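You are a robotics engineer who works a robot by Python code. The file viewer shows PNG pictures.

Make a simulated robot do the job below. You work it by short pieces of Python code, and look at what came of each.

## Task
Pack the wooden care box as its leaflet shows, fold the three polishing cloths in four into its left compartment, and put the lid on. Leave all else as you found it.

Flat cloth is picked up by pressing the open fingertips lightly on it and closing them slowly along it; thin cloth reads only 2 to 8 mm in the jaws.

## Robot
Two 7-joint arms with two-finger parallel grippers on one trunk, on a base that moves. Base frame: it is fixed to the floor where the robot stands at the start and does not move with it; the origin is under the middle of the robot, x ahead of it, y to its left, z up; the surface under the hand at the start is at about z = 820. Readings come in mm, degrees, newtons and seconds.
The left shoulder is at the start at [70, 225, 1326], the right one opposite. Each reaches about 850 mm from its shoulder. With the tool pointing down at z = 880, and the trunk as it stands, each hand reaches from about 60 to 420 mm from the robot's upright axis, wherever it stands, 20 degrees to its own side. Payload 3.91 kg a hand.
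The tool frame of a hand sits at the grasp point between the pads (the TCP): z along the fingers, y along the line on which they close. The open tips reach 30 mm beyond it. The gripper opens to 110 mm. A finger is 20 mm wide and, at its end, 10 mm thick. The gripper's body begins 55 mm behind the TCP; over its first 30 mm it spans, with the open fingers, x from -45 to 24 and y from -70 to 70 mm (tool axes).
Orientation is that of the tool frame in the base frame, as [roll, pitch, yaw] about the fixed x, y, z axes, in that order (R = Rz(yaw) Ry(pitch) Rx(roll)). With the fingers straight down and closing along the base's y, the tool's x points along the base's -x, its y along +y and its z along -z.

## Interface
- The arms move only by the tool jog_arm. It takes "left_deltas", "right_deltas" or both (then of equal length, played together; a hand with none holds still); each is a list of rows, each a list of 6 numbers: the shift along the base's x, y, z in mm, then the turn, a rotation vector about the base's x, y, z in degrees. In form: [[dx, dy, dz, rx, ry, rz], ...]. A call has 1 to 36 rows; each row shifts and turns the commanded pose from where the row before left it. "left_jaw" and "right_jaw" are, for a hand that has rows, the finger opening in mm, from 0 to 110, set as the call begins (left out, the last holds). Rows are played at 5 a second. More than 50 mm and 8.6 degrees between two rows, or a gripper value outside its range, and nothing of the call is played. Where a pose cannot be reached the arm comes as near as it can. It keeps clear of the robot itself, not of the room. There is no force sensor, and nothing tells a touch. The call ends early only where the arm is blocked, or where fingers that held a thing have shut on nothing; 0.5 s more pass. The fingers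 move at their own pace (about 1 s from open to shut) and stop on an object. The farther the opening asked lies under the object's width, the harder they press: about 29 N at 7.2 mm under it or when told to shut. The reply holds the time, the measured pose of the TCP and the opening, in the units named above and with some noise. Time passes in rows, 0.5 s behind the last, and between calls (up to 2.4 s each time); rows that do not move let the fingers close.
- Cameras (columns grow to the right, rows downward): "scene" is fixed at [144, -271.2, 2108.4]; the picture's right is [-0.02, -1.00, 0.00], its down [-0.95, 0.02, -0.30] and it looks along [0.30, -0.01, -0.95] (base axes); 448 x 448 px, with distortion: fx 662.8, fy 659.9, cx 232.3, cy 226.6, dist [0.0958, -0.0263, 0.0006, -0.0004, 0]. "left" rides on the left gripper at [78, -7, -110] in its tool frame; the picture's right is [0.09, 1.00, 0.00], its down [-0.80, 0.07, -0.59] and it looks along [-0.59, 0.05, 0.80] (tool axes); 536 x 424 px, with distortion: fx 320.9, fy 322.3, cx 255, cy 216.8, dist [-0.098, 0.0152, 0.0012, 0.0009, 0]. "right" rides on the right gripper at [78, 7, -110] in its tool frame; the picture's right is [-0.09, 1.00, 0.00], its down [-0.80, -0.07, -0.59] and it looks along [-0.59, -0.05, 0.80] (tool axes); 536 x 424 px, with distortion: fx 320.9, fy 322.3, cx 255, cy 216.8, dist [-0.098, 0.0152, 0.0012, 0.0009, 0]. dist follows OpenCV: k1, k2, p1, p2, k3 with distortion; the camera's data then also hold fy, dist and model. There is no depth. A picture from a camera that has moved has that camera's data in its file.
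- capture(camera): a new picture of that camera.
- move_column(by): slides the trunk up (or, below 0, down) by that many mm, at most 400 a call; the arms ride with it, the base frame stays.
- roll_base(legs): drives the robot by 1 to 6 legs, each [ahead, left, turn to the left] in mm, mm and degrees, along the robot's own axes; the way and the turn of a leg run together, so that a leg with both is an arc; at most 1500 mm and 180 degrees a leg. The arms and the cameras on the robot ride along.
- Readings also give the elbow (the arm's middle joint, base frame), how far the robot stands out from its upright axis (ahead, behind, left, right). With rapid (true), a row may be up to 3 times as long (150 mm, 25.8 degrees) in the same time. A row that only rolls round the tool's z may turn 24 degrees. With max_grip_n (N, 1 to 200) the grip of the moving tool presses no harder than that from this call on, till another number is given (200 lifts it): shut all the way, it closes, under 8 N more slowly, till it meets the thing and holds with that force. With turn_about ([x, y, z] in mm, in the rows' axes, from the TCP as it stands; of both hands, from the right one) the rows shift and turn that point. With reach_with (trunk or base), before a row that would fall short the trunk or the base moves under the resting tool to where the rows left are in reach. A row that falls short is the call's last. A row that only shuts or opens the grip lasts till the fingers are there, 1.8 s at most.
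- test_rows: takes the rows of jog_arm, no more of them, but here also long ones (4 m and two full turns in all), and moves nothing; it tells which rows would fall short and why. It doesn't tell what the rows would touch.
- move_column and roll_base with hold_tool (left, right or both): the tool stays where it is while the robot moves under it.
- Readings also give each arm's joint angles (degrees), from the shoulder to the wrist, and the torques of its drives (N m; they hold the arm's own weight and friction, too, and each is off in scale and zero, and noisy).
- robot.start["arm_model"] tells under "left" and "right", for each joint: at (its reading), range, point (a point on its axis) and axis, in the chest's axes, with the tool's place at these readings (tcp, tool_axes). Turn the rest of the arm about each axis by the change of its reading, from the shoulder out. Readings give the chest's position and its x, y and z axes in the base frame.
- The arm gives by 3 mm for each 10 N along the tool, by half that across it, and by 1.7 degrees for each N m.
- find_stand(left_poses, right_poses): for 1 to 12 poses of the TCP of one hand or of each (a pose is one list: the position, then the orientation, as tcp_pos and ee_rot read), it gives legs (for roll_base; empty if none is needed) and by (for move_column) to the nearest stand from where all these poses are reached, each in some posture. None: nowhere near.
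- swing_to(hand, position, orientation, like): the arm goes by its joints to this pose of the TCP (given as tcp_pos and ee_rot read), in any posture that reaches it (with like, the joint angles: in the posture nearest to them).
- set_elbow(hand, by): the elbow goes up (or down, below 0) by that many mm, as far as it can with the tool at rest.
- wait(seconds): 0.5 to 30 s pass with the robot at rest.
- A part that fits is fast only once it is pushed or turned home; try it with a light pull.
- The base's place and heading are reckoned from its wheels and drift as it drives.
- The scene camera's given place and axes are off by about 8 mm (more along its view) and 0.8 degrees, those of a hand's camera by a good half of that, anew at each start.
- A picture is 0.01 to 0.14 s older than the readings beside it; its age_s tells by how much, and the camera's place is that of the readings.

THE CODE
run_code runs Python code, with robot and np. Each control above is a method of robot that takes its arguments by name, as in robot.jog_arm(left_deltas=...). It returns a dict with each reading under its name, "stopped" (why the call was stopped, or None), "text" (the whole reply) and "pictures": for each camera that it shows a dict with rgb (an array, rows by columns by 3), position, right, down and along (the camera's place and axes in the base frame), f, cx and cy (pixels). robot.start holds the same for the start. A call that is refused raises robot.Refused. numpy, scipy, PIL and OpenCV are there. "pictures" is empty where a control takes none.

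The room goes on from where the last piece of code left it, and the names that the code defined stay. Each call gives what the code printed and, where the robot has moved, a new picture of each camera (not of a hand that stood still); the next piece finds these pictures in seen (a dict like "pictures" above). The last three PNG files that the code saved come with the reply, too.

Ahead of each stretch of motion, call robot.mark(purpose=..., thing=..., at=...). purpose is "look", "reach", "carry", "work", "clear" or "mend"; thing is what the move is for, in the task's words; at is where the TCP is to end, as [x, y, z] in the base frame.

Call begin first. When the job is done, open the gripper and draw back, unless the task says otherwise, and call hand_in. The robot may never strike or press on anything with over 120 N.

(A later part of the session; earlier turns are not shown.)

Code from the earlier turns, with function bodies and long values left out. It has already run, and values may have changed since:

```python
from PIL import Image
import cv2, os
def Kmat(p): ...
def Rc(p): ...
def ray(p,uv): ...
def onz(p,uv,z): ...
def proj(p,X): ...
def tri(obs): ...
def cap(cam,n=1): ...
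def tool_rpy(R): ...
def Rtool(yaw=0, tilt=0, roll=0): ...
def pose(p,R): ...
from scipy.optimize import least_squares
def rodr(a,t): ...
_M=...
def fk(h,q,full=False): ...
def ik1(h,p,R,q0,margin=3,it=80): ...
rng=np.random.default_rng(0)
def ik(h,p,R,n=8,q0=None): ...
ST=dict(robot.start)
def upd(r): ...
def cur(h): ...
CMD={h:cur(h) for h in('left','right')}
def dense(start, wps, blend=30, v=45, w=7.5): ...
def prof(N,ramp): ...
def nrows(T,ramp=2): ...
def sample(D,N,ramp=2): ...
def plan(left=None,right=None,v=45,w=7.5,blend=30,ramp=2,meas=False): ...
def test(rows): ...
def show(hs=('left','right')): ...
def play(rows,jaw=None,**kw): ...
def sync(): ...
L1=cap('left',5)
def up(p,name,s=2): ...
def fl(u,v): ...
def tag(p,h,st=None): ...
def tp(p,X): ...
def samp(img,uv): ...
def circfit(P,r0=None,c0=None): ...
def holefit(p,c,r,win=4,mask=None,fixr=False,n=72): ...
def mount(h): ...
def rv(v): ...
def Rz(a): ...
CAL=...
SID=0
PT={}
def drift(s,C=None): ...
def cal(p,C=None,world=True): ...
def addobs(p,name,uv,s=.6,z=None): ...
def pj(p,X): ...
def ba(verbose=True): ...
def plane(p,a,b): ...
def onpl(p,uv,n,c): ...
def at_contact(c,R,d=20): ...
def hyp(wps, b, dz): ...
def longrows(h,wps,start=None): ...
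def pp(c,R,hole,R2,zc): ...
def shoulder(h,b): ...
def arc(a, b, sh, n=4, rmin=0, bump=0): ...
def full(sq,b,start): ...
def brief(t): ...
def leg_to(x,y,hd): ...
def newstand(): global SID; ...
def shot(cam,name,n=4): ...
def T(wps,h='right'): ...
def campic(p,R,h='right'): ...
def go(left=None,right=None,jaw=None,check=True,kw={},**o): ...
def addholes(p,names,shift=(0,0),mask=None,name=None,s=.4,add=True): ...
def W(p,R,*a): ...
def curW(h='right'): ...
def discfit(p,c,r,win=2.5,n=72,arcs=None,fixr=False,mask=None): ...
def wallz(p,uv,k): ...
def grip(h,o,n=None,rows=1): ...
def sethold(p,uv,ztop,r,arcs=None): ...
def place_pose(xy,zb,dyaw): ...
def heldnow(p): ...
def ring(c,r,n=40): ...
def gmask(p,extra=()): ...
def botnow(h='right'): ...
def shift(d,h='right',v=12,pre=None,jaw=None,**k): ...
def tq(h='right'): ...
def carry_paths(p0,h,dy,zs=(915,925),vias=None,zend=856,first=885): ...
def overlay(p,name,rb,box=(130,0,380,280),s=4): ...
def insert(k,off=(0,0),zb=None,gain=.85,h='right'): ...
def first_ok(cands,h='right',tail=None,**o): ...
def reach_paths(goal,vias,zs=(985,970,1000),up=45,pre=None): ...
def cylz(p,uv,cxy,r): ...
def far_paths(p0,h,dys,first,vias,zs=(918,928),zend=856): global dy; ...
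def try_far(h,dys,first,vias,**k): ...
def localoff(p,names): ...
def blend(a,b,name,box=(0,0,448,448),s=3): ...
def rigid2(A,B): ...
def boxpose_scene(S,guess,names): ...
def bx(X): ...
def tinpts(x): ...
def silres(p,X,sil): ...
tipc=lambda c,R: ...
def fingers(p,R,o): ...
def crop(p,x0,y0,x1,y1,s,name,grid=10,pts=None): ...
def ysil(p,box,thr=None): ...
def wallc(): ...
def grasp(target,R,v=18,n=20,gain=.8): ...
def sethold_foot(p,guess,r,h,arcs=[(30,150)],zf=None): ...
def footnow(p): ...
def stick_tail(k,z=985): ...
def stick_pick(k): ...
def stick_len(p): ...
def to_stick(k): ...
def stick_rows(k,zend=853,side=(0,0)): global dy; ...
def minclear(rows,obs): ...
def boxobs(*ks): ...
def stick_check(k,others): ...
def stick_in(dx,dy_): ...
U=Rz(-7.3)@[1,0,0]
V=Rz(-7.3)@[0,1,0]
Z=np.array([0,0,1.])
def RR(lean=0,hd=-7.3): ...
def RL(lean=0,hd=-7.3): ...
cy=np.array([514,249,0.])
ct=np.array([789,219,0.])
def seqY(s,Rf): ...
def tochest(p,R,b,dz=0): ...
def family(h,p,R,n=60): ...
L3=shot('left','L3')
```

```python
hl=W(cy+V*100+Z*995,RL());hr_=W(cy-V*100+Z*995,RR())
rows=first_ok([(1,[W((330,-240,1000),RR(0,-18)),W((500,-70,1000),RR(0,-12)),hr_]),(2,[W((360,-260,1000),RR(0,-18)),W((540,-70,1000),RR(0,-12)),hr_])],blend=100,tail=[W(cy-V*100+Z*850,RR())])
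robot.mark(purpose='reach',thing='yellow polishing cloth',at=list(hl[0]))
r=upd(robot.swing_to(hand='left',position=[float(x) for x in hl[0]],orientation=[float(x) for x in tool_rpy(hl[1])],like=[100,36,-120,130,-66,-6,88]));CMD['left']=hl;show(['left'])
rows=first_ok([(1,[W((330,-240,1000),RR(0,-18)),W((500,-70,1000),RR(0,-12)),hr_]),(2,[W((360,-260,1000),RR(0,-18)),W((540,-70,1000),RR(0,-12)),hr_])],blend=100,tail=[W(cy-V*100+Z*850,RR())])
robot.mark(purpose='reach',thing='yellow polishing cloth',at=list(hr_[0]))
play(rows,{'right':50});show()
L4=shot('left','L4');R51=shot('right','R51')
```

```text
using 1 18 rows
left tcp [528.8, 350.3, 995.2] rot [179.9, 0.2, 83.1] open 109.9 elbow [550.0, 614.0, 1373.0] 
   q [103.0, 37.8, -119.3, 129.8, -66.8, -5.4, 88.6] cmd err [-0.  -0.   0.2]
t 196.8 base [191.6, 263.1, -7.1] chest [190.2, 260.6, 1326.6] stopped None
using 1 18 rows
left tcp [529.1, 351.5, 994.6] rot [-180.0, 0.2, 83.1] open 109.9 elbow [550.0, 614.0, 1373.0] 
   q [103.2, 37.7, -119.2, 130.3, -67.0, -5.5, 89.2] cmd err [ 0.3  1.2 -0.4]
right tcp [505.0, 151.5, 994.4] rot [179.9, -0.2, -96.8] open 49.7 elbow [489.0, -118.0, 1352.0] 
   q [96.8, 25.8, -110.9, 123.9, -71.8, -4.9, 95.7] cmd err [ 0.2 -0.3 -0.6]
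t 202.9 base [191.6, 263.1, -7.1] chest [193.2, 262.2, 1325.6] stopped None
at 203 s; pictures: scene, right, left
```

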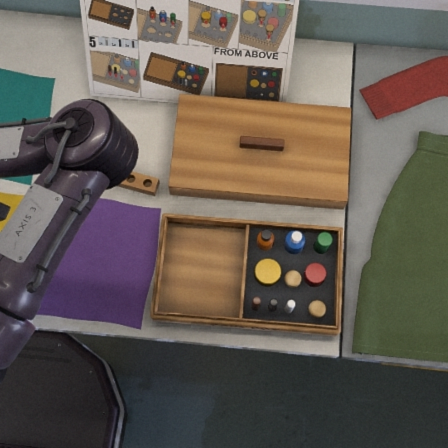

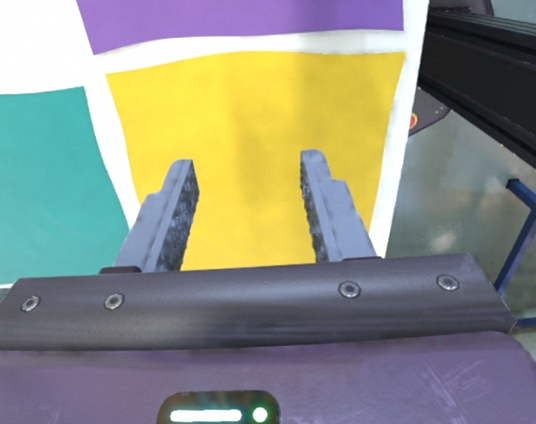

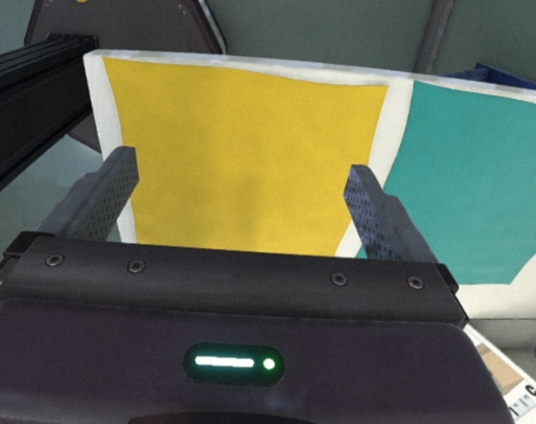

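```python
def corner(p,uv,w=4):
    g=p['rgb'].astype(np.float32);g=g.max(-1)-g.min(-1)
    return cv2.cornerSubPix(g,np.array([[uv]],np.float32),(w,w),(-1,-1),(3,40,.01))[0,0].astype(float)
def fitdrift(obs):
    key='d%d'%SID
    def f(d):
        C=dict(CAL);C[key]=d
        return np.concatenate([(onz(cal(p,C),uv,X[2])-X)[:2] for p,uv,X in obs])
    s=least_squares(f,CAL[key]);CAL[key]=s.x;print('drift',np.round(s.x,2).tolist(),'res',np.round(s.fun,1).tolist())
ob=[(R51,corner(R51,(105.5,73.5)),PT['yel BR']),(R51,corner(R51,(405,53)),PT['yel FR']),(R51,corner(R51,(93.5,54)),PT['pur BL']),(R51,corner(R51,(402.5,30)),PT['pur FL']),(R51,corner(R51,(84,86)),PT['teal FR']),(L4,corner(L4,(511,283)),PT['teal BR']),(L3,corner(L3,(64.5,63)),PT['teal BR']),(L3,corner(L3,(229.5,90)),PT['teal BL'])]
print([o[1] for o in ob]);fitdrift(ob)
O0=np.array([400,0,0.])
def uv2w(u,v,z=821): return O0+U*u+V*v+Z*z
def w2uv(X): X=np.array(X)-O0;return np.stack([X@U,X@V],-1)
def ortho(ps,u0,u1,v0,v1,name=None,s=2.5,z=821.5,pts=None,sep=False):
    us=np.arange(u1,u0,-1/s);vs=np.arange(v1,v0,-1/s);uu,vv=np.meshgrid(us,vs,indexing='ij')
    X=O0+uu[...,None]*U+vv[...,None]*V+Z*z;X=X.reshape(-1,3);outs=[]
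    for p in ps:
        c=cal(p);d=(X-c['position'])@Rc(c);px=pj(c,X).reshape(len(us),len(vs),2).astype(np.float32)
        ok=((d[:,2]>0)&(np.hypot(d[:,0],d[:,1])<1.3*d[:,2])).reshape(uu.shape)
        m=np.ones(p['rgb'].shape[:2],np.uint8)
        if 'hand' in p: m[gmask(p)]=0
        im=cv2.remap(p['rgb'],px[...,0],px[...,1],cv2.INTER_CUBIC);w=cv2.remap(m,px[...,0],px[...,1],cv2.INTER_NEAREST)*ok
        dist=np.linalg.norm(X-c['position'],axis=1).reshape(uu.shape);outs.append((im,w*1e3/dist))
    def deco(a):
        a=a.copy()
        for u in range(int(np.ceil(u0/20))*20,int(u1),20):
            y=int((u1-u)*s);cv2.line(a,(0,y),(8,y),(255,0,0),1);cv2.putText(a,str(u),(10,y+4),0,.38,(255,0,0),1)
        for v in range(int(np.ceil(v0/20))*20,int(v1),20):
            x=int((v1-v)*s);cv2.line(a,(x,0),(x,8),(255,0,0),1);cv2.putText(a,str(v),(x-10,20),0,.38,(255,0,0),1)
        if pts is not None:
            for u,v in np.array(pts).reshape(-1,2): cv2.circle(a,(int((v1-v)*s),int((u1-u)*s)),2,(255,0,255),-1)
        return a
    k=np.argmax([o[1] for o in outs],0);a=np.zeros(uu.shape+(3,),np.uint8)
    for i,(im,w) in enumerate(outs): mm=(k==i)&(w>0);a[mm]=im[mm]
    if name: Image.fromarray(np.hstack([deco(im*(w>0)[...,None].astype(np.uint8)) for im,w in outs]) if sep else deco(a)).save(name)
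    return a,us,vs
def colmask(a,col):
    h=cv2.cvtColor(a,cv2.COLOR_RGB2HSV);H_,S_=h[...,0].astype(int)*2,h[...,1]
    lo,hi,sm={'yellow':(42,62,110),'teal':(155,190,60),'purple':(255,295,45)}[col];return (H_>=lo)&(H_<=hi)&(S_>sm)&(h[...,2]>35)
a,us,vs=ortho([R51,L4,L1,L3],-80,540,80,440,'a.png',s=1.8)
for col in('yellow','teal'):
    m=colmask(a,col)
    for v in(150,160,170,260,350,360,370):
        j=np.argmin(abs(vs-v));x=us[m[:,j]]
        if len(x): print(col,'v',v,'u',x.min().round(1),x.max().round(1),'mid',((x.min()+x.max())/2).round(1))
    u=(x.min()+x.max())/2;i=np.argmin(abs(us-u));x=vs[m[i]];print(col,'at mid v',x.min().round(1),x.max().round(1))
```

```text
[array([105. ,  73.6]), array([405.4,  51.7]), array([93.4, 54.4]), array([402.6,  29.9]), array([82.2, 85.9]), array([508.9, 283.4]), array([64.7, 62.3]), array([228.7,  89.4])]
drift [1.66, -0.66, -0.05] res [0.2, 0.2, 0.2, 0.3, 0.8, -0.5, 1.1, -0.2, -1.4, 0.7, -0.8, 1.3, 0.8, 0.3, -0.8, -2.0]
yellow v 150 u -40.6 208.3 mid 83.9
yellow v 160 u -39.4 207.8 mid 84.2
yellow v 170 u -37.8 207.8 mid 85.0
yellow v 260 u -36.1 215.6 mid 89.7
yellow v 350 u -36.7 208.3 mid 85.8
yellow v 360 u -38.3 207.8 mid 84.7
yellow v 370 u -40.0 207.8 mid 83.9
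yellow at mid v 131.1 383.3
teal v 150 u 232.2 483.3 mid 357.8
teal v 160 u 233.9 482.8 mid 358.3
teal v 170 u 235.0 482.8 mid 358.9
teal v 260 u 237.2 491.1 mid 364.2
teal v 350 u 237.8 483.9 mid 360.8
teal v 360 u 236.7 483.3 mid 360.0
teal v 370 u 235.0 483.3 mid 359.2
teal at mid v 137.2 389.4
at 203 s; pictures: a.png
```

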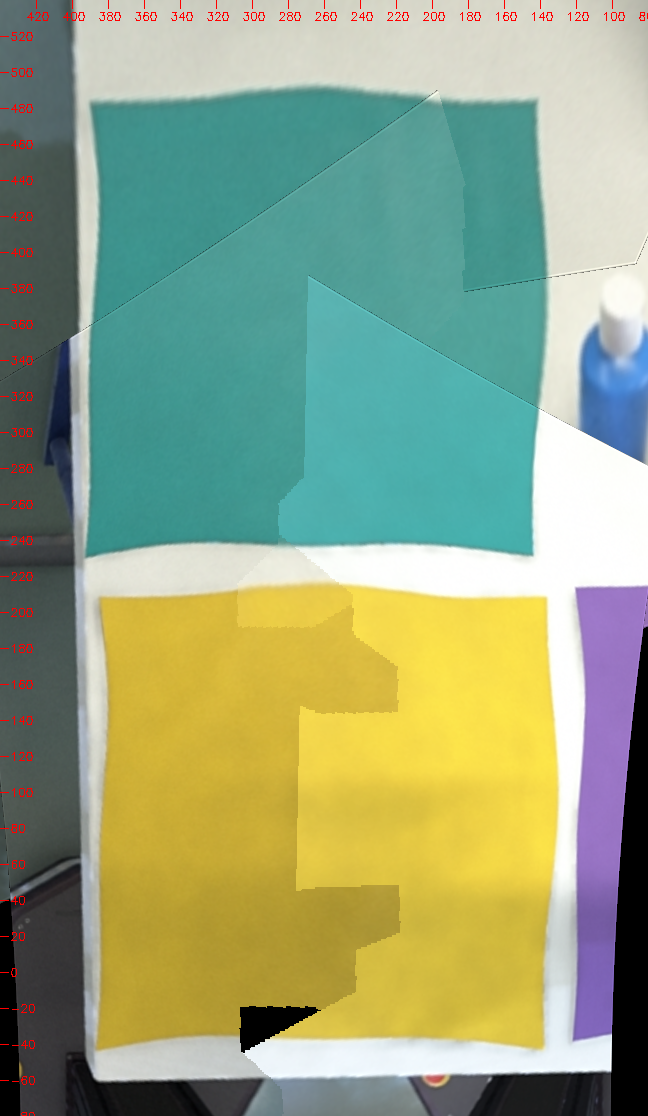

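```python
def err(h): return drift(SID)[0]@(cur(h)[0]-CMD[h][0])
def both(fl,fr,**k): return go(left=fl,right=fr,**k)
def st2():
    for h in('left','right'): print(h,'uv',w2uv(curW(h)[0]),'z',round(curW(h)[0][2],1),'err',err(h),'open',ST[h+'_opening'],'tq',ST[h+'_joint torques'][:6])
um=84.5;vl,vr=355,159
robot.mark(purpose='reach',thing='yellow polishing cloth',at=list(uv2w(um,vr,850)))
both([W(uv2w(um,vl,875),RL(),40,10),W(uv2w(um,vl,856),RL(),12)],[W(uv2w(um,vr,875),RR(),40,10),W(uv2w(um,vr,856),RR(),12)],jaw={'left':50,'right':50});st2()
both([W(uv2w(um,vl,850),RL())],[W(uv2w(um,vr,850),RR())],v=3,ramp=0,check=False);st2()
L5=shot('left','L5',2);R52=shot('right','R52',2)
```

```text
left uv [ 84.8 355.2] z 856.2 err [0.3 0.1 0.2] open 49.9 tq [12.96, -0.05, 6.06, 3.14, -0.11, 0.15]
right uv [ 84.6 158.5] z 855.5 err [ 0.  -0.5 -0.5] open 49.7 tq [13.39, -0.47, 5.36, 2.67, -0.13, 0.06]
left uv [ 84.4 355.2] z 851.5 err [-0.1  0.2  1.5] open 50.1 tq [10.74, 0.27, 4.73, 2.13, 0.1, 0.18]
right uv [ 84.1 158.8] z 851.5 err [-0.5 -0.1  1.5] open 49.7 tq [11.82, 0.27, 3.77, 2.36, -0.11, 0.19]
at 206 s; pictures: scene, right, left
```

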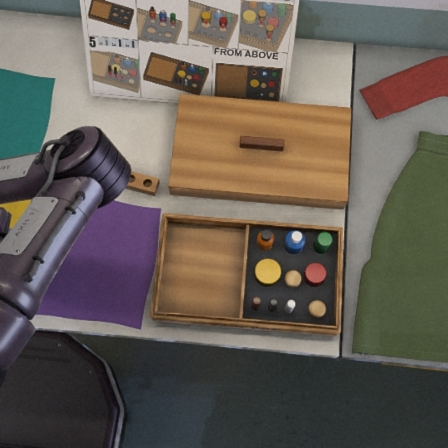

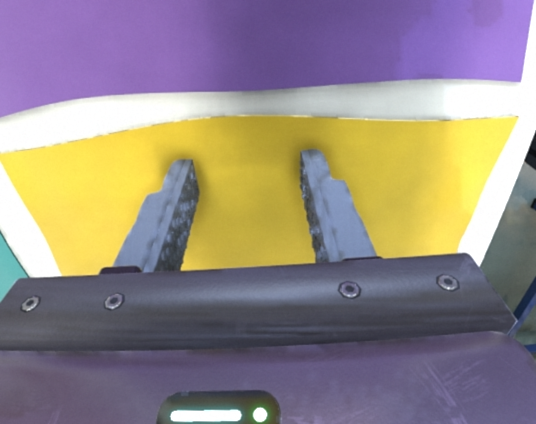

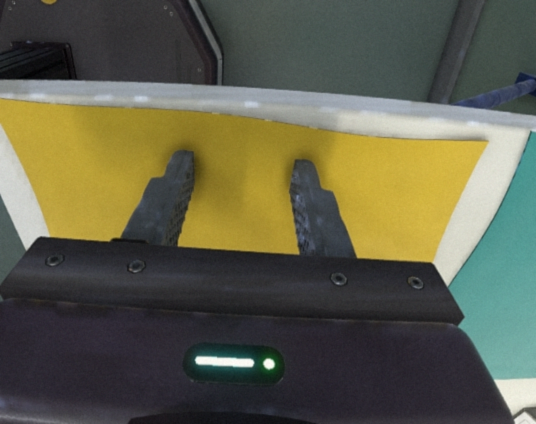

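```python
robot.mark(purpose='work',thing='yellow polishing cloth',at=list(uv2w(um,vr,850)))
def grip2(o,n=None,rows=1,hs=('left','right')):
    kw={} if n is None else dict(max_grip_n=n)
    return play({h:np.zeros((rows,6)) for h in hs},{h:o for h in hs},**kw)
t0=ST['time_s'];grip2(0,7.5);st2();print(ST['time_s']-t0)
L6=shot('left','L6',2);R53=shot('right','R53',2)
```

```text
left uv [ 84.  354.3] z 851.6 err [-0.6 -0.7  1.6] open 2.3 tq [10.97, 0.8, 4.52, 2.11, -0.31, 0.01]
right uv [ 84.6 159.5] z 851.5 err [0.1 0.5 1.5] open 3.2 tq [12.23, -0.14, 3.99, 2.14, -0.4, 0.0]
4.599999999999994
at 211 s; pictures: scene, right, left
```

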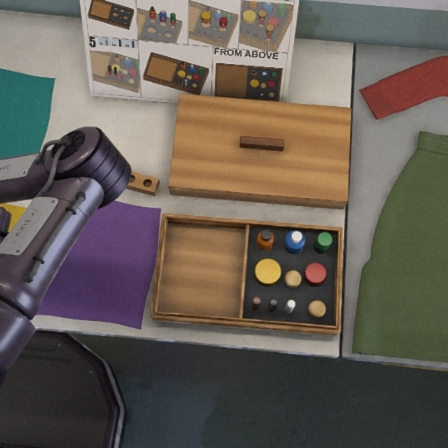

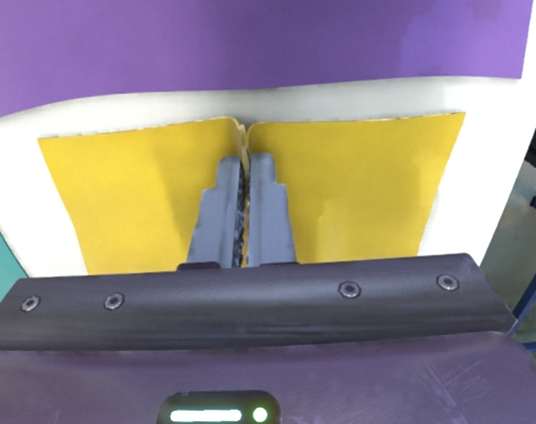

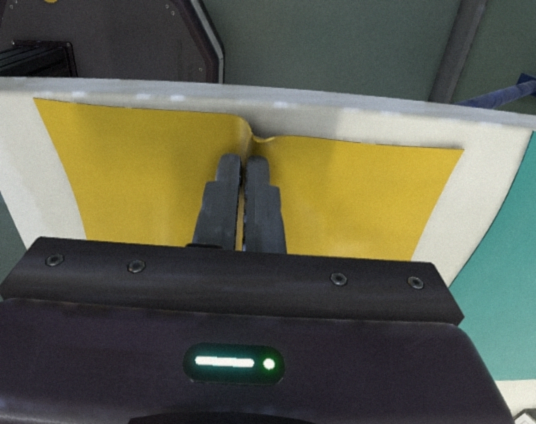

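```python
def tip(u,v,z,R): return W(uv2w(u,v,z)-R[:,2]*30,R)
robot.mark(purpose='work',thing='yellow polishing cloth',at=list(uv2w(48,vr,965)))
both([tip(um,vl,860,RL())+(14,),tip(48,vl,936,RL())+(22,)],[tip(um,vr,860,RR())+(14,),tip(48,vr,936,RR())+(22,)],jaw={'left':0,'right':0},kw=dict(max_grip_n=15));st2()
L7=shot('left','L7',2);R54=shot('right','R54',2)
```

```text
left uv [ 47.5 354.7] z 966.3 err [-0.6 -0.3  0.3] open 2.3 tq [11.99, 0.92, 5.82, 2.38, -0.46, 0.1]
right uv [ 48.2 158.4] z 966.3 err [ 0.1 -0.6  0.3] open 3.0 tq [12.1, -0.03, 4.79, 1.56, -0.49, 0.14]
at 214 s; pictures: scene, right, left
```

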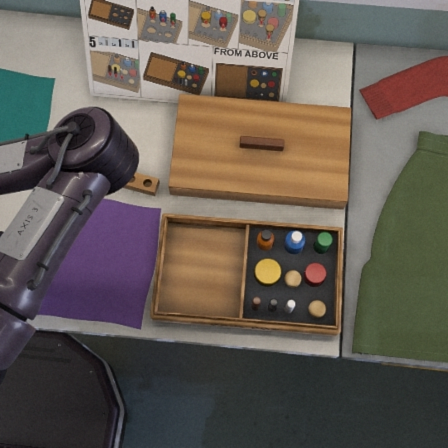

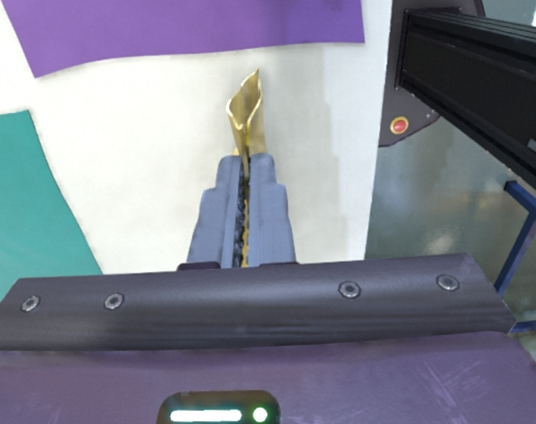

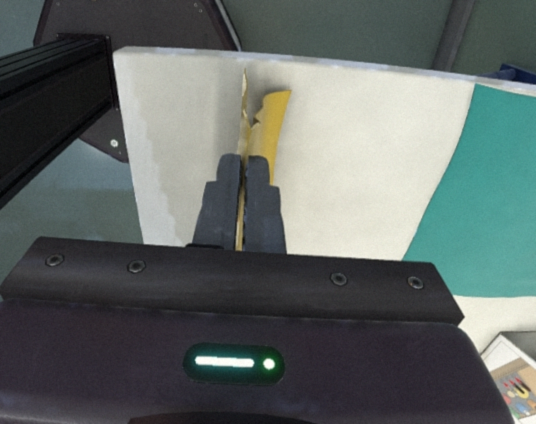

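```python
def lay(vv,Rf,u0,u1,s=1,zt=820.8):
    d=u1-u0
    return [tip(u0+d*.35,vv,zt+92,Rf(6*s)),tip(u0+d*.68,vv,zt+45,Rf(18*s)),tip(u0+d*.88,vv,zt+15,Rf(28*s)),tip(u1,vv,zt+13,Rf(30*s))]
robot.mark(purpose='work',thing='yellow polishing cloth',at=list(tip(195,vr,834,RR(30))[0]))
both(lay(vl,RL,48,195),lay(vr,RR,48,195),v=18,blend=25);st2()
L8=shot('left','L8',2);R55=shot('right','R55',2)
```

```text
left uv [209.6 354.9] z 860.1 err [-0.4 -0.   0.3] open 2.3 tq [18.25, 0.3, 4.5, -1.52, -0.72, 0.37]
right uv [211.6 159.4] z 859.5 err [ 1.6  0.2 -0.3] open 3.0 tq [18.41, -0.36, 2.86, -1.93, -0.86, 0.36]
at 218 s; pictures: scene, right, left
```

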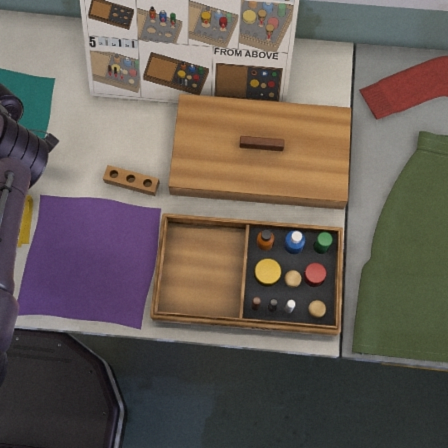

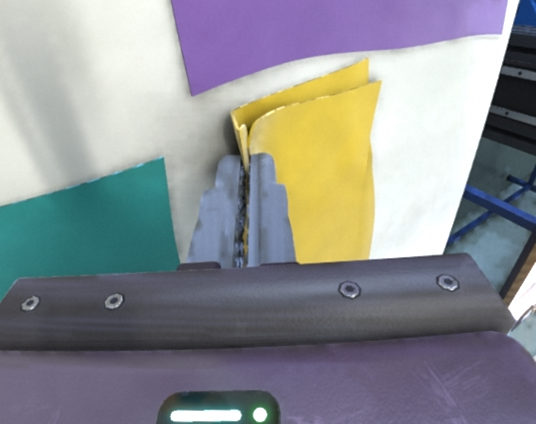

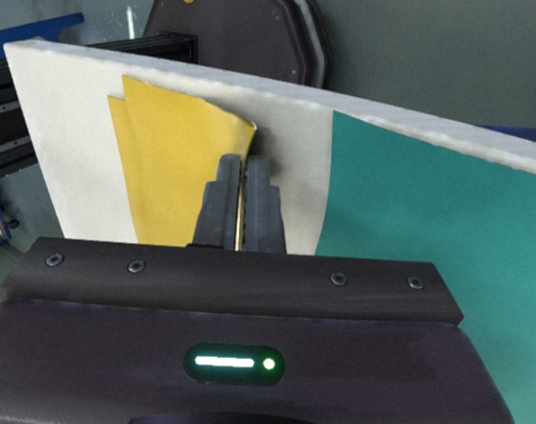

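```python
robot.mark(purpose='clear',thing='yellow polishing cloth',at=list(uv2w(150,257,975)))
grip2(22)
R2f=lambda lean=0: Rtool(-7.3,0,180)
pl=[tip(222,vl,880,RL(28))+(16,20),W(uv2w(300,360,975),RL(8)),W(uv2w(360,361,1000),RL())]
pr=[tip(222,vr,880,RR(28))+(16,20),W(uv2w(200,200,965),RR(8,20)),W(uv2w(155,257,975),R2f())]
robot.mark(purpose='reach',thing='yellow polishing cloth',at=list(uv2w(150,257,852)))
both(pl,pr,blend=50,w=8.3,jaw={'left':50,'right':50});st2()
L9=shot('left','L9',3);R56=shot('right','R56',3)
a,us,vs=ortho([R56,L9],40,260,100,420,'a.png',s=2,z=824,sep=True)
```

```text
left uv [359.5 361.2] z 1000.2 err [-0.4  0.2  0.2] open 50.4 tq [19.49, 0.88, 5.94, -2.44, -0.03, 0.04]
right uv [154.8 256.3] z 975.0 err [-0.3 -0.6  0. ] open 49.9 tq [14.6, 1.69, 5.65, -1.59, -0.05, 0.1]
at 224 s; pictures: scene, right, left, a.png
```

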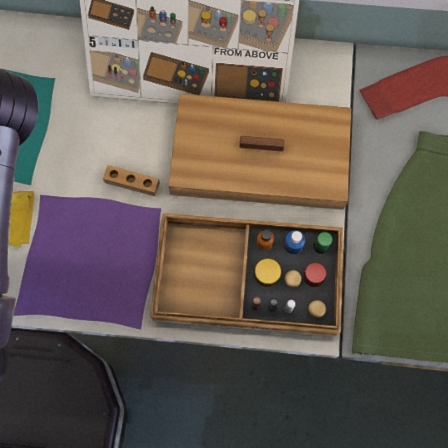

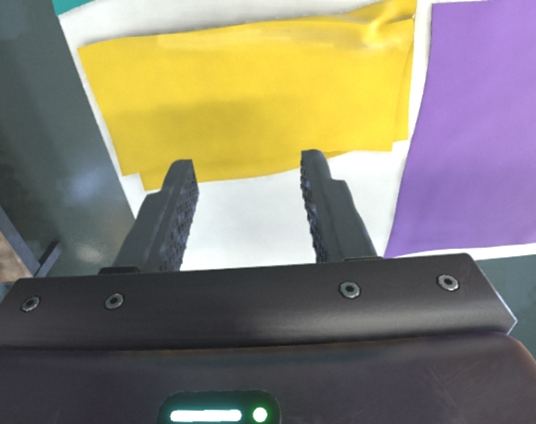

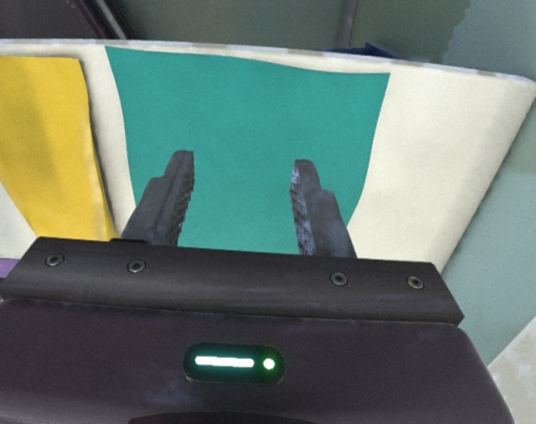

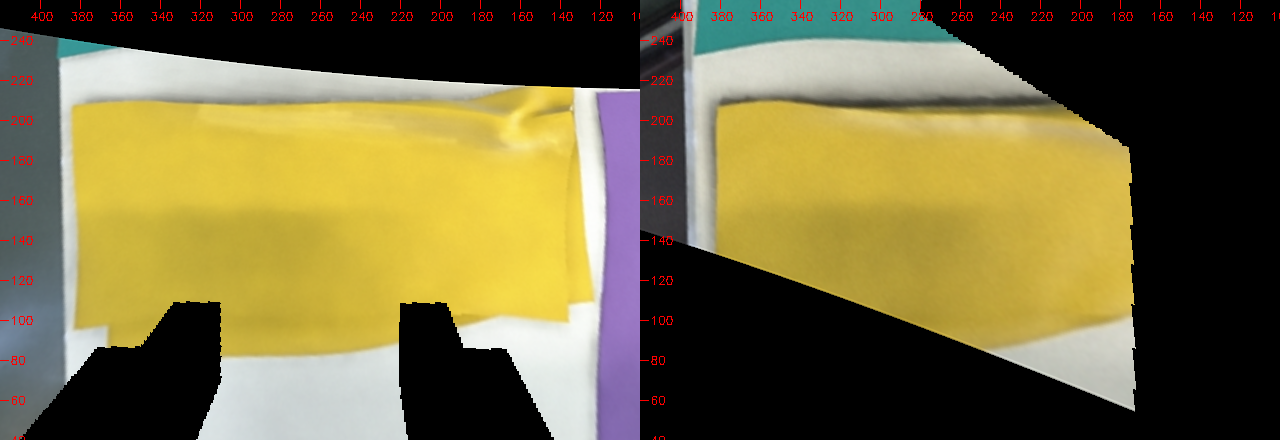

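```python
crop(R56,280,0,440,170,6,'a.png');S8=shot('scene','S8',8);crop(S8,0,175,60,260,12,'b.png')
```

```text
at 224 s; pictures: a.png, b.png
```

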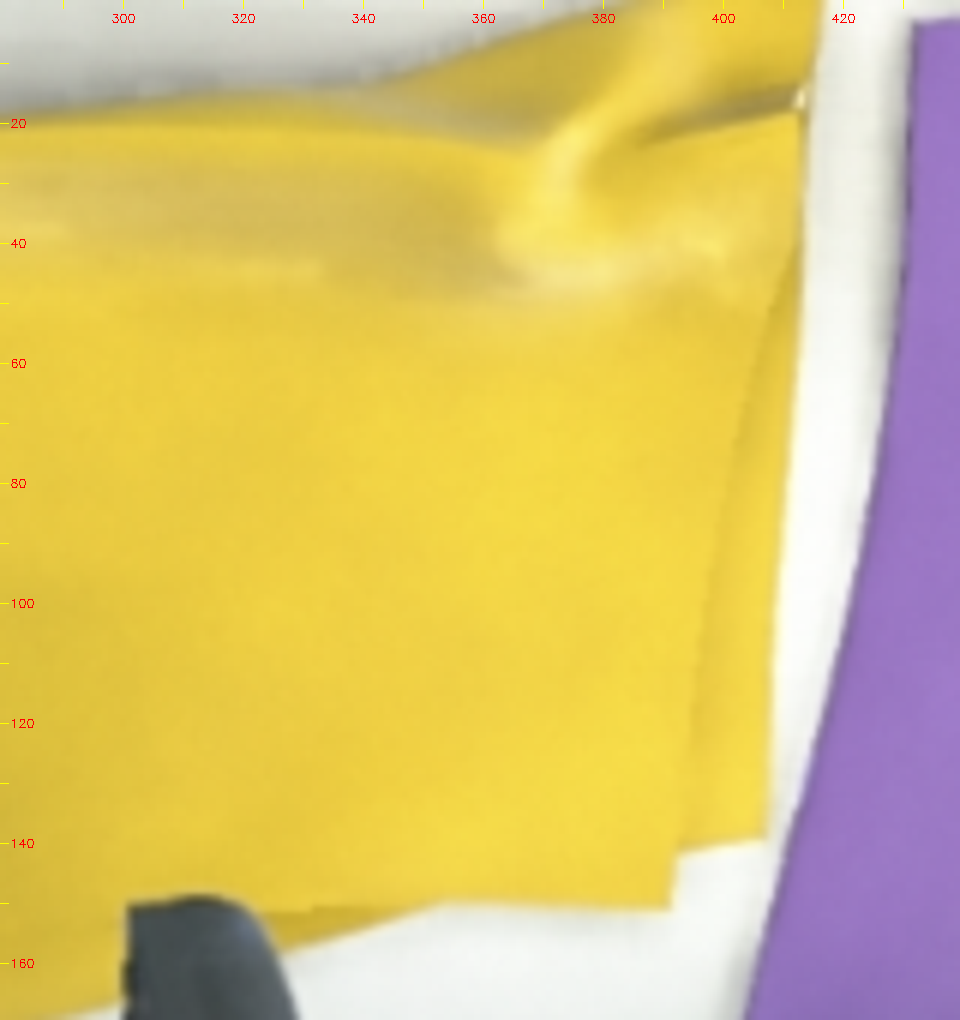

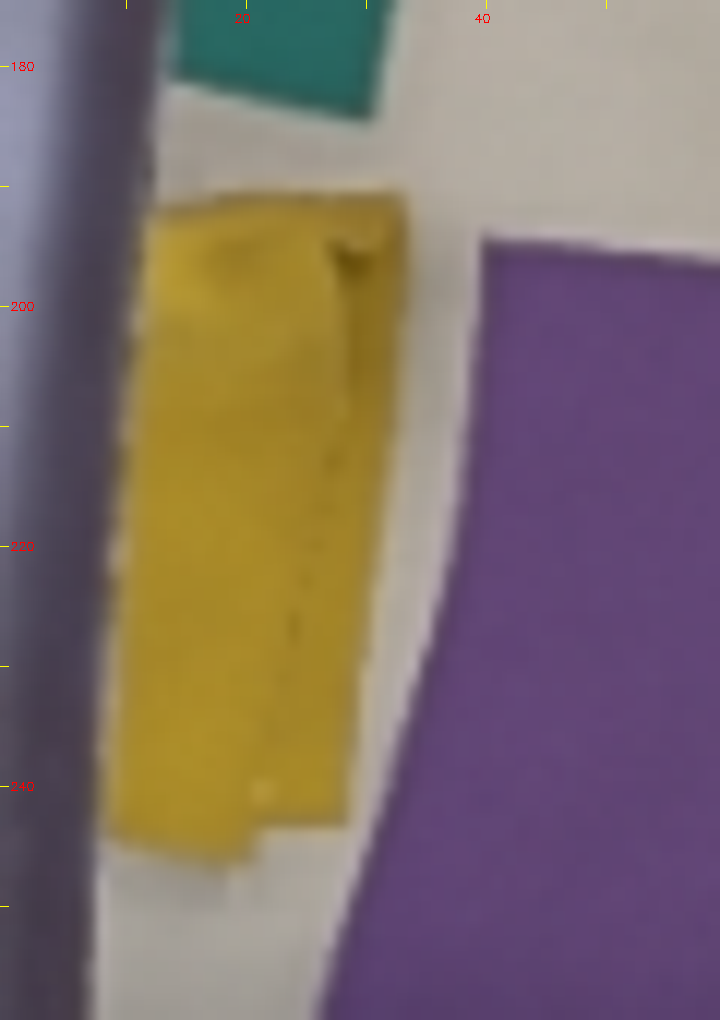

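```python
Rp=R2f()
go(right=[W(uv2w(154,256,872),Rp,38,10),W(uv2w(154,256,850.5),Rp,9)]);st2()
robot.mark(purpose='work',thing='yellow polishing cloth',at=list(uv2w(154,256,851)))
grip('right',0,7.5);st2()
L10=shot('left','L10',3);R57=shot('right','R57',3)
```

```text
left uv [359.  361.1] z 999.9 err [-0.9  0.2 -0.1] open 50.4 tq [20.46, 0.39, 5.51, -2.96, -0.19, 0.08]
right uv [154.4 255.2] z 852.0 err [ 0.2 -0.9  1.5] open 49.9 tq [13.89, -0.53, 4.34, 0.07, 0.08, 0.08]
left uv [359.5 361.4] z 1000.2 err [-0.4  0.4  0.2] open 50.4 tq [19.48, 0.48, 5.73, -2.8, -0.09, 0.06]
right uv [154.2 255.4] z 852.1 err [ 0.1 -0.6  1.6] open 9.9 tq [13.9, -0.04, 4.39, 0.54, -0.13, 0.11]
at 230 s; pictures: scene, right
```

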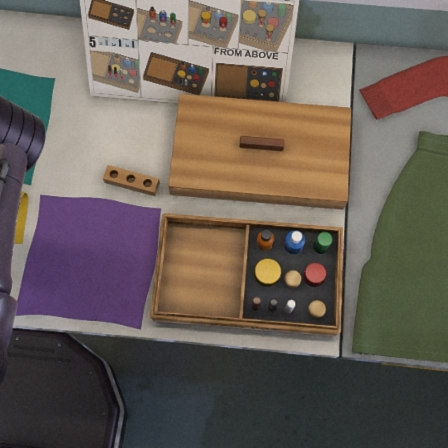

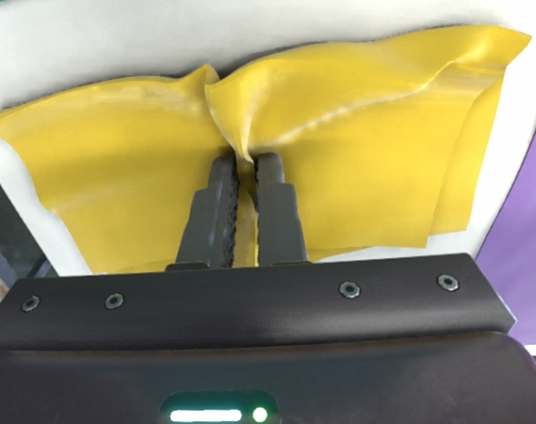

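```python
a,us,vs=ortho([R56,R57,L10],40,260,100,420,'a.png',s=1.8,z=823,sep=True)
crop(R57,170,40,330,280,4,'b.png');crop(L10,0,30,160,260,4,'c.png')
```

```text
at 230 s; pictures: a.png, b.png, c.png
```

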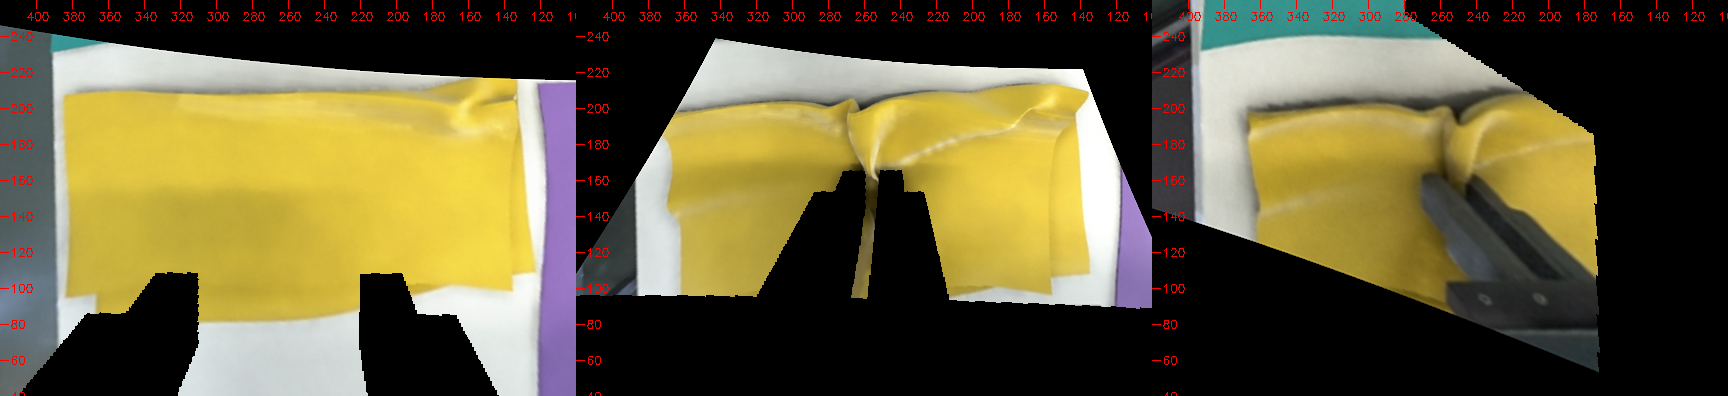

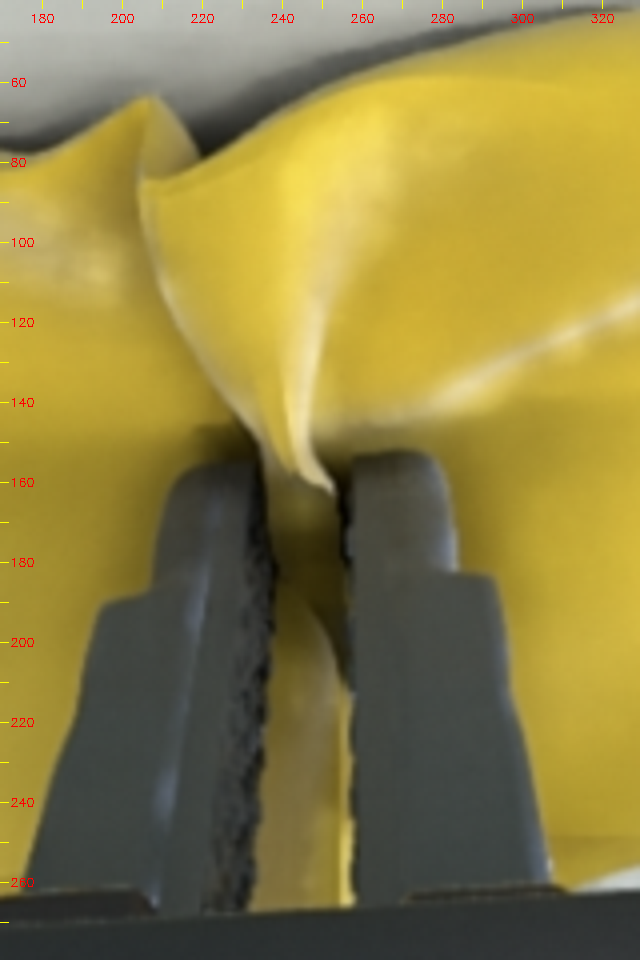

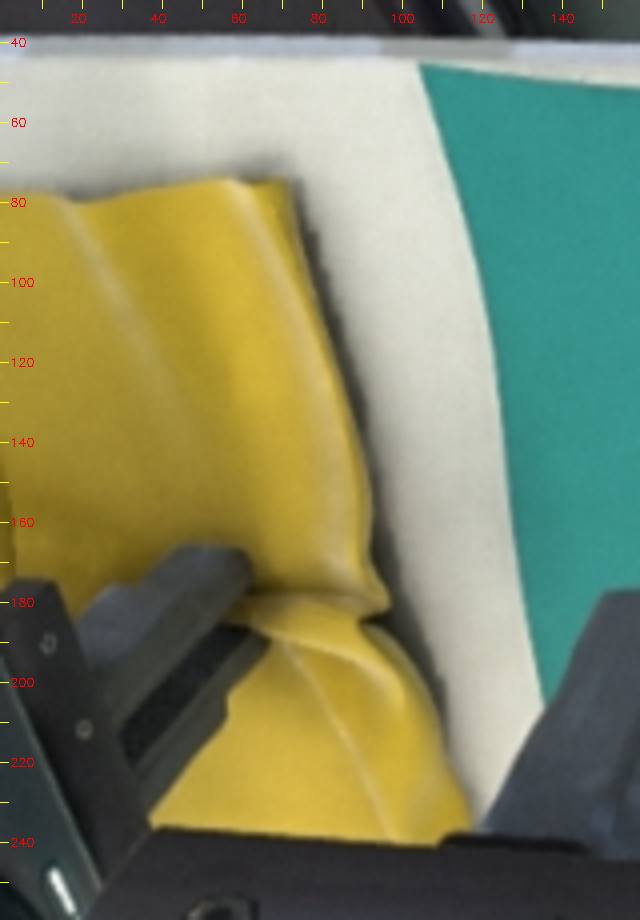

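```python
grip('right',0,22);print(ST['right_opening'])
go(right=[W(uv2w(154,256,892),Rp,14)],ramp=1);st2()
L11=shot('left','L11',3);R58=shot('right','R58',3);crop(L11,0,30,200,260,4,'c.png')
```

```text
8.5
left uv [359.6 361.4] z 1000.3 err [-0.3  0.4  0.3] open 50.4 tq [19.42, 0.37, 6.03, -2.5, 0.01, 0.0]
right uv [153.3 255.1] z 891.8 err [-0.9 -0.8 -0.2] open 8.3 tq [15.55, -0.09, 5.97, -0.05, -0.14, 0.02]
at 232 s; pictures: scene, right, c.png
```

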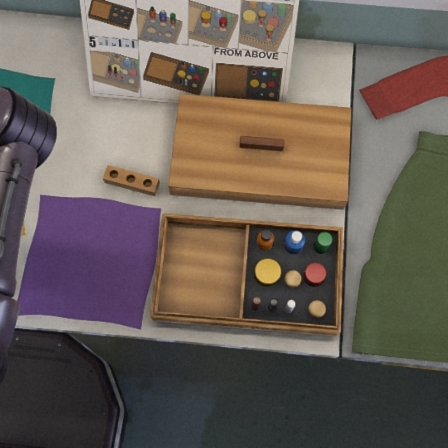

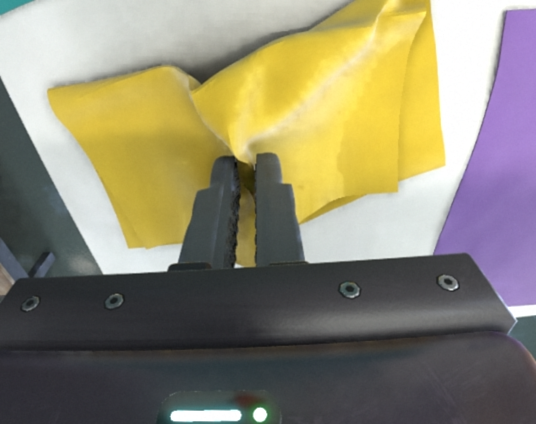

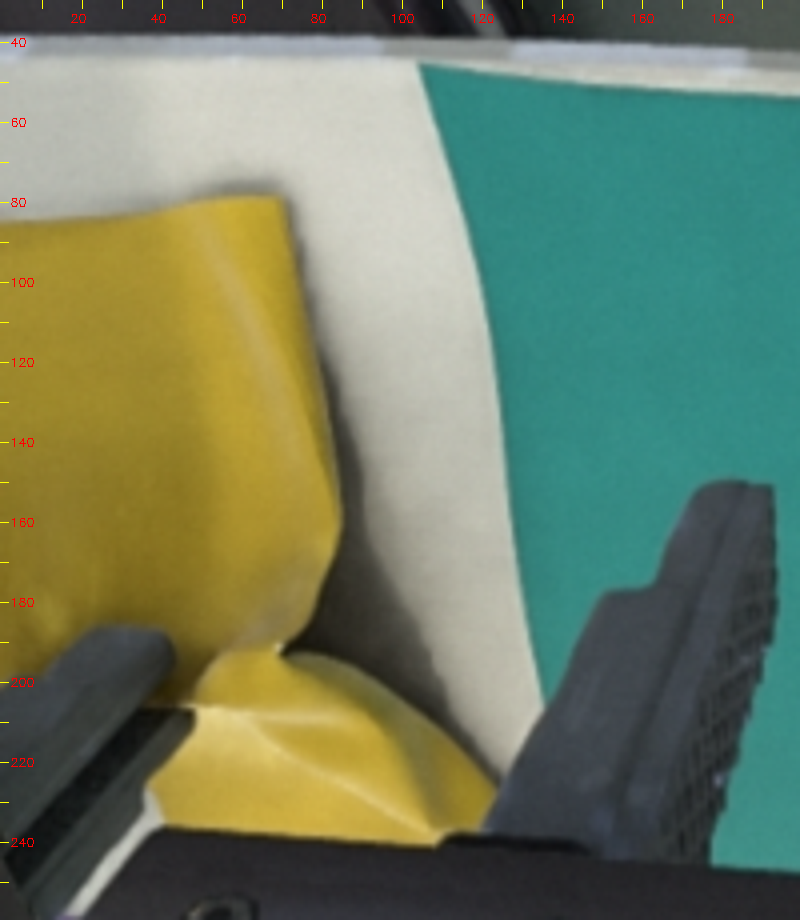

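```python
robot.mark(purpose='work',thing='yellow polishing cloth',at=list(uv2w(154,256,985)))
go(right=[W(uv2w(154,256,985),Rp,20)],ramp=1);st2()
L12=shot('left','L12',3);R59=shot('right','R59',3);crop(R59,130,0,370,280,4,'c.png')
```

```text
left uv [359.5 361.3] z 1000.2 err [-0.4  0.3  0.2] open 50.4 tq [19.23, 0.23, 6.05, -3.42, -0.01, 0.05]
right uv [154.1 254.9] z 984.7 err [-0.1 -1.1 -0.3] open 8.3 tq [14.73, 0.38, 6.18, -0.95, -0.09, 0.1]
at 235 s; pictures: scene, right, c.png
```

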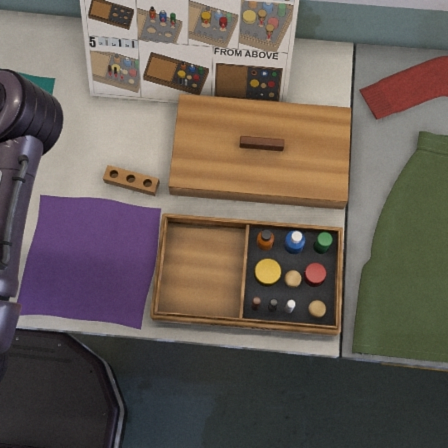

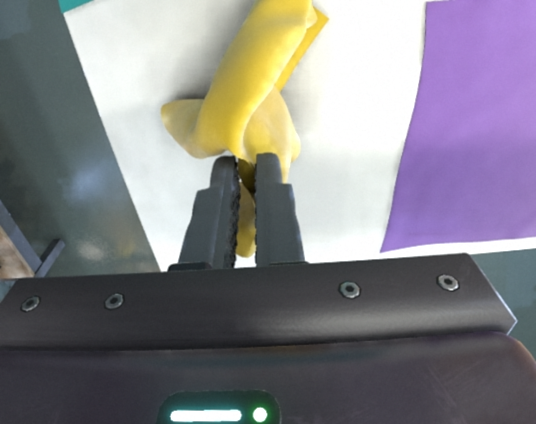

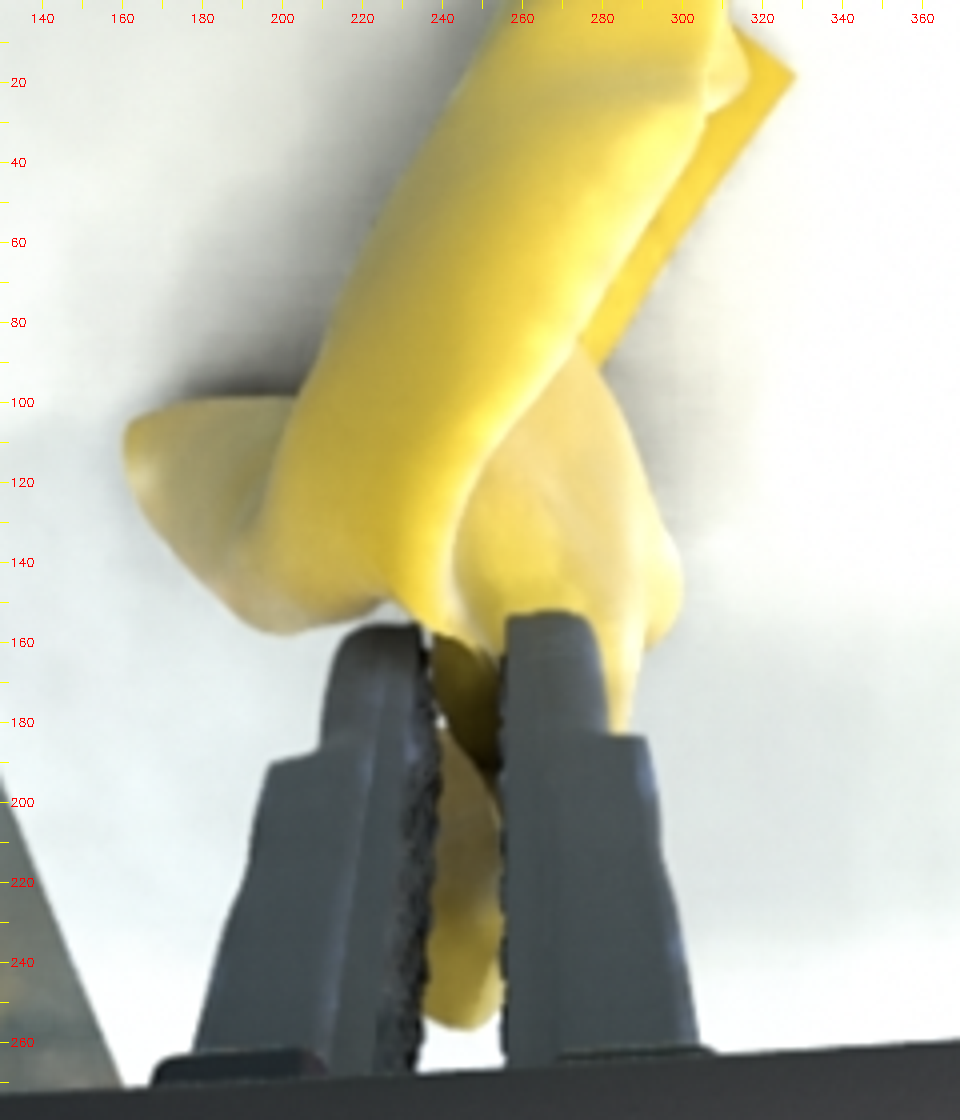

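```python
crop(L12,0,0,220,260,4,'a.png')
```

```text
at 235 s; pictures: a.png
```

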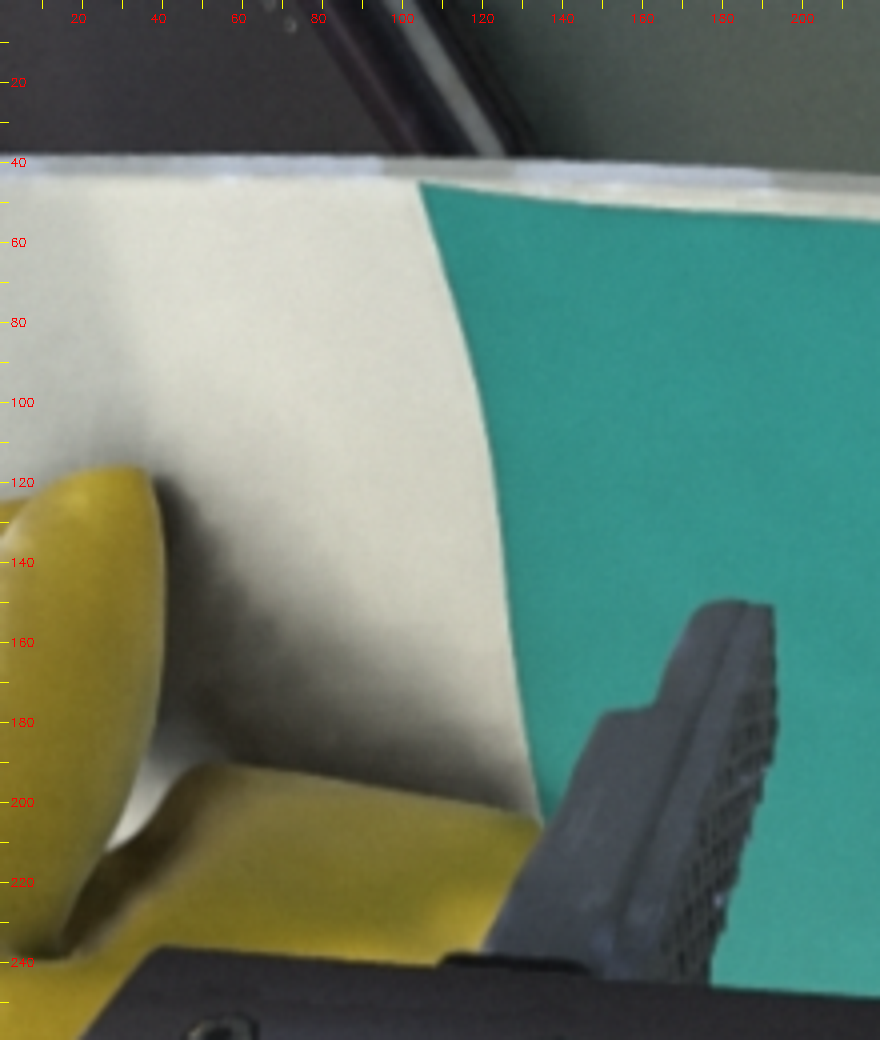

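```python
RV=lambda lean: rv(U*lean)@Rp     # lean>0: hand leans to the right (-v)
print(RV(30)[:,2]@V)
ul=125
robot.mark(purpose='work',thing='yellow polishing cloth',at=list(tip(ul,165,836,RV(28))[0]))
path=[tip(ul,350,965,RV(0))+(28,25),tip(ul,305,915,RV(6)),tip(ul,255,865,RV(16)),tip(ul,215,840,RV(25)),tip(ul,165,837,RV(28))]
go(right=path,v=18,blend=25);st2()
R60=shot('right','R60',3);L13=shot('left','L13',3);S9=shot('scene','S9',6)
a,us,vs=ortho([R60],20,260,100,420,'a.png',s=2.5,z=826,sep=True)
```

```text
0.5
left uv [359.5 360.2] z 1000.3 err [-0.7 -0.8  0.3] open 50.4 tq [19.31, 1.1, 5.91, -2.88, -0.07, 0.06]
right uv [124.9 150.5] z 863.7 err [-0.1 -0.4  0.2] open 2.3 tq [12.25, 0.4, 5.64, 3.25, 0.69, 0.25]
at 240 s; pictures: scene, right, a.png
```

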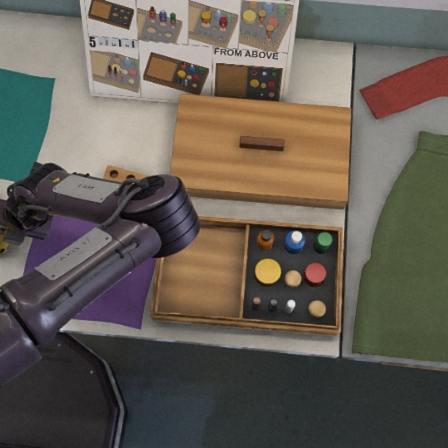

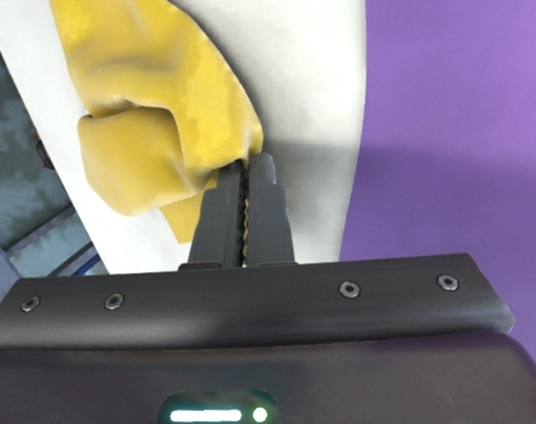

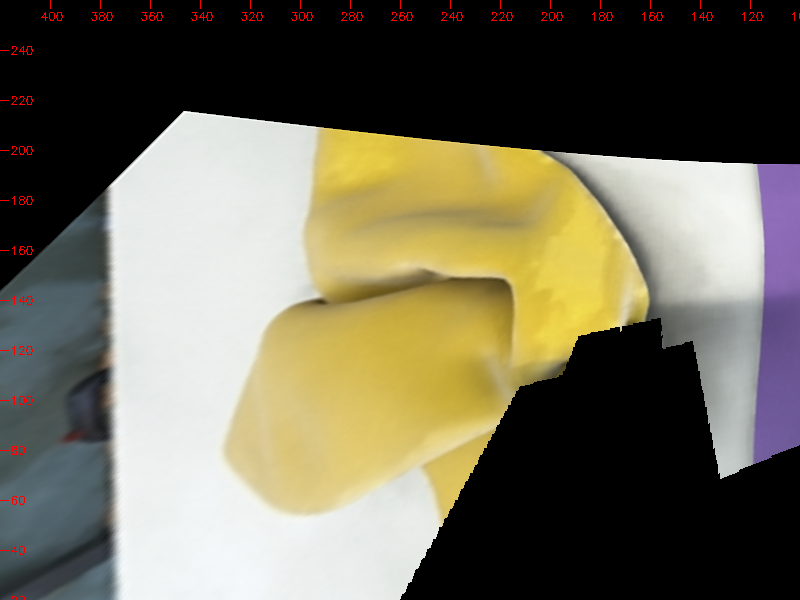

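```python
robot.mark(purpose='mend',thing='yellow polishing cloth',at=list(uv2w(125,185,1010)))
grip('right',24)
go(right=[tip(ul,150,880,RV(24))+(18,20),W(uv2w(125,170,1010),RR())],jaw={'right':40},w=8.3);st2()
R61=shot('right','R61',4);L14=shot('left','L14',4)
a,us,vs=ortho([R61,L14],-40,320,100,420,'a.png',s=2.4,z=826,sep=True)
```

```text
left uv [359.5 360.7] z 1000.0 err [-0.5 -0.3  0. ] open 50.4 tq [19.75, 0.95, 6.05, -2.87, -0.08, 0.09]
right uv [125.6 169.7] z 1009.9 err [ 0.6 -0.3 -0.1] open 40.2 tq [13.98, 0.77, 6.33, 0.16, -0.14, 0.01]
at 245 s; pictures: scene, right, a.png
```

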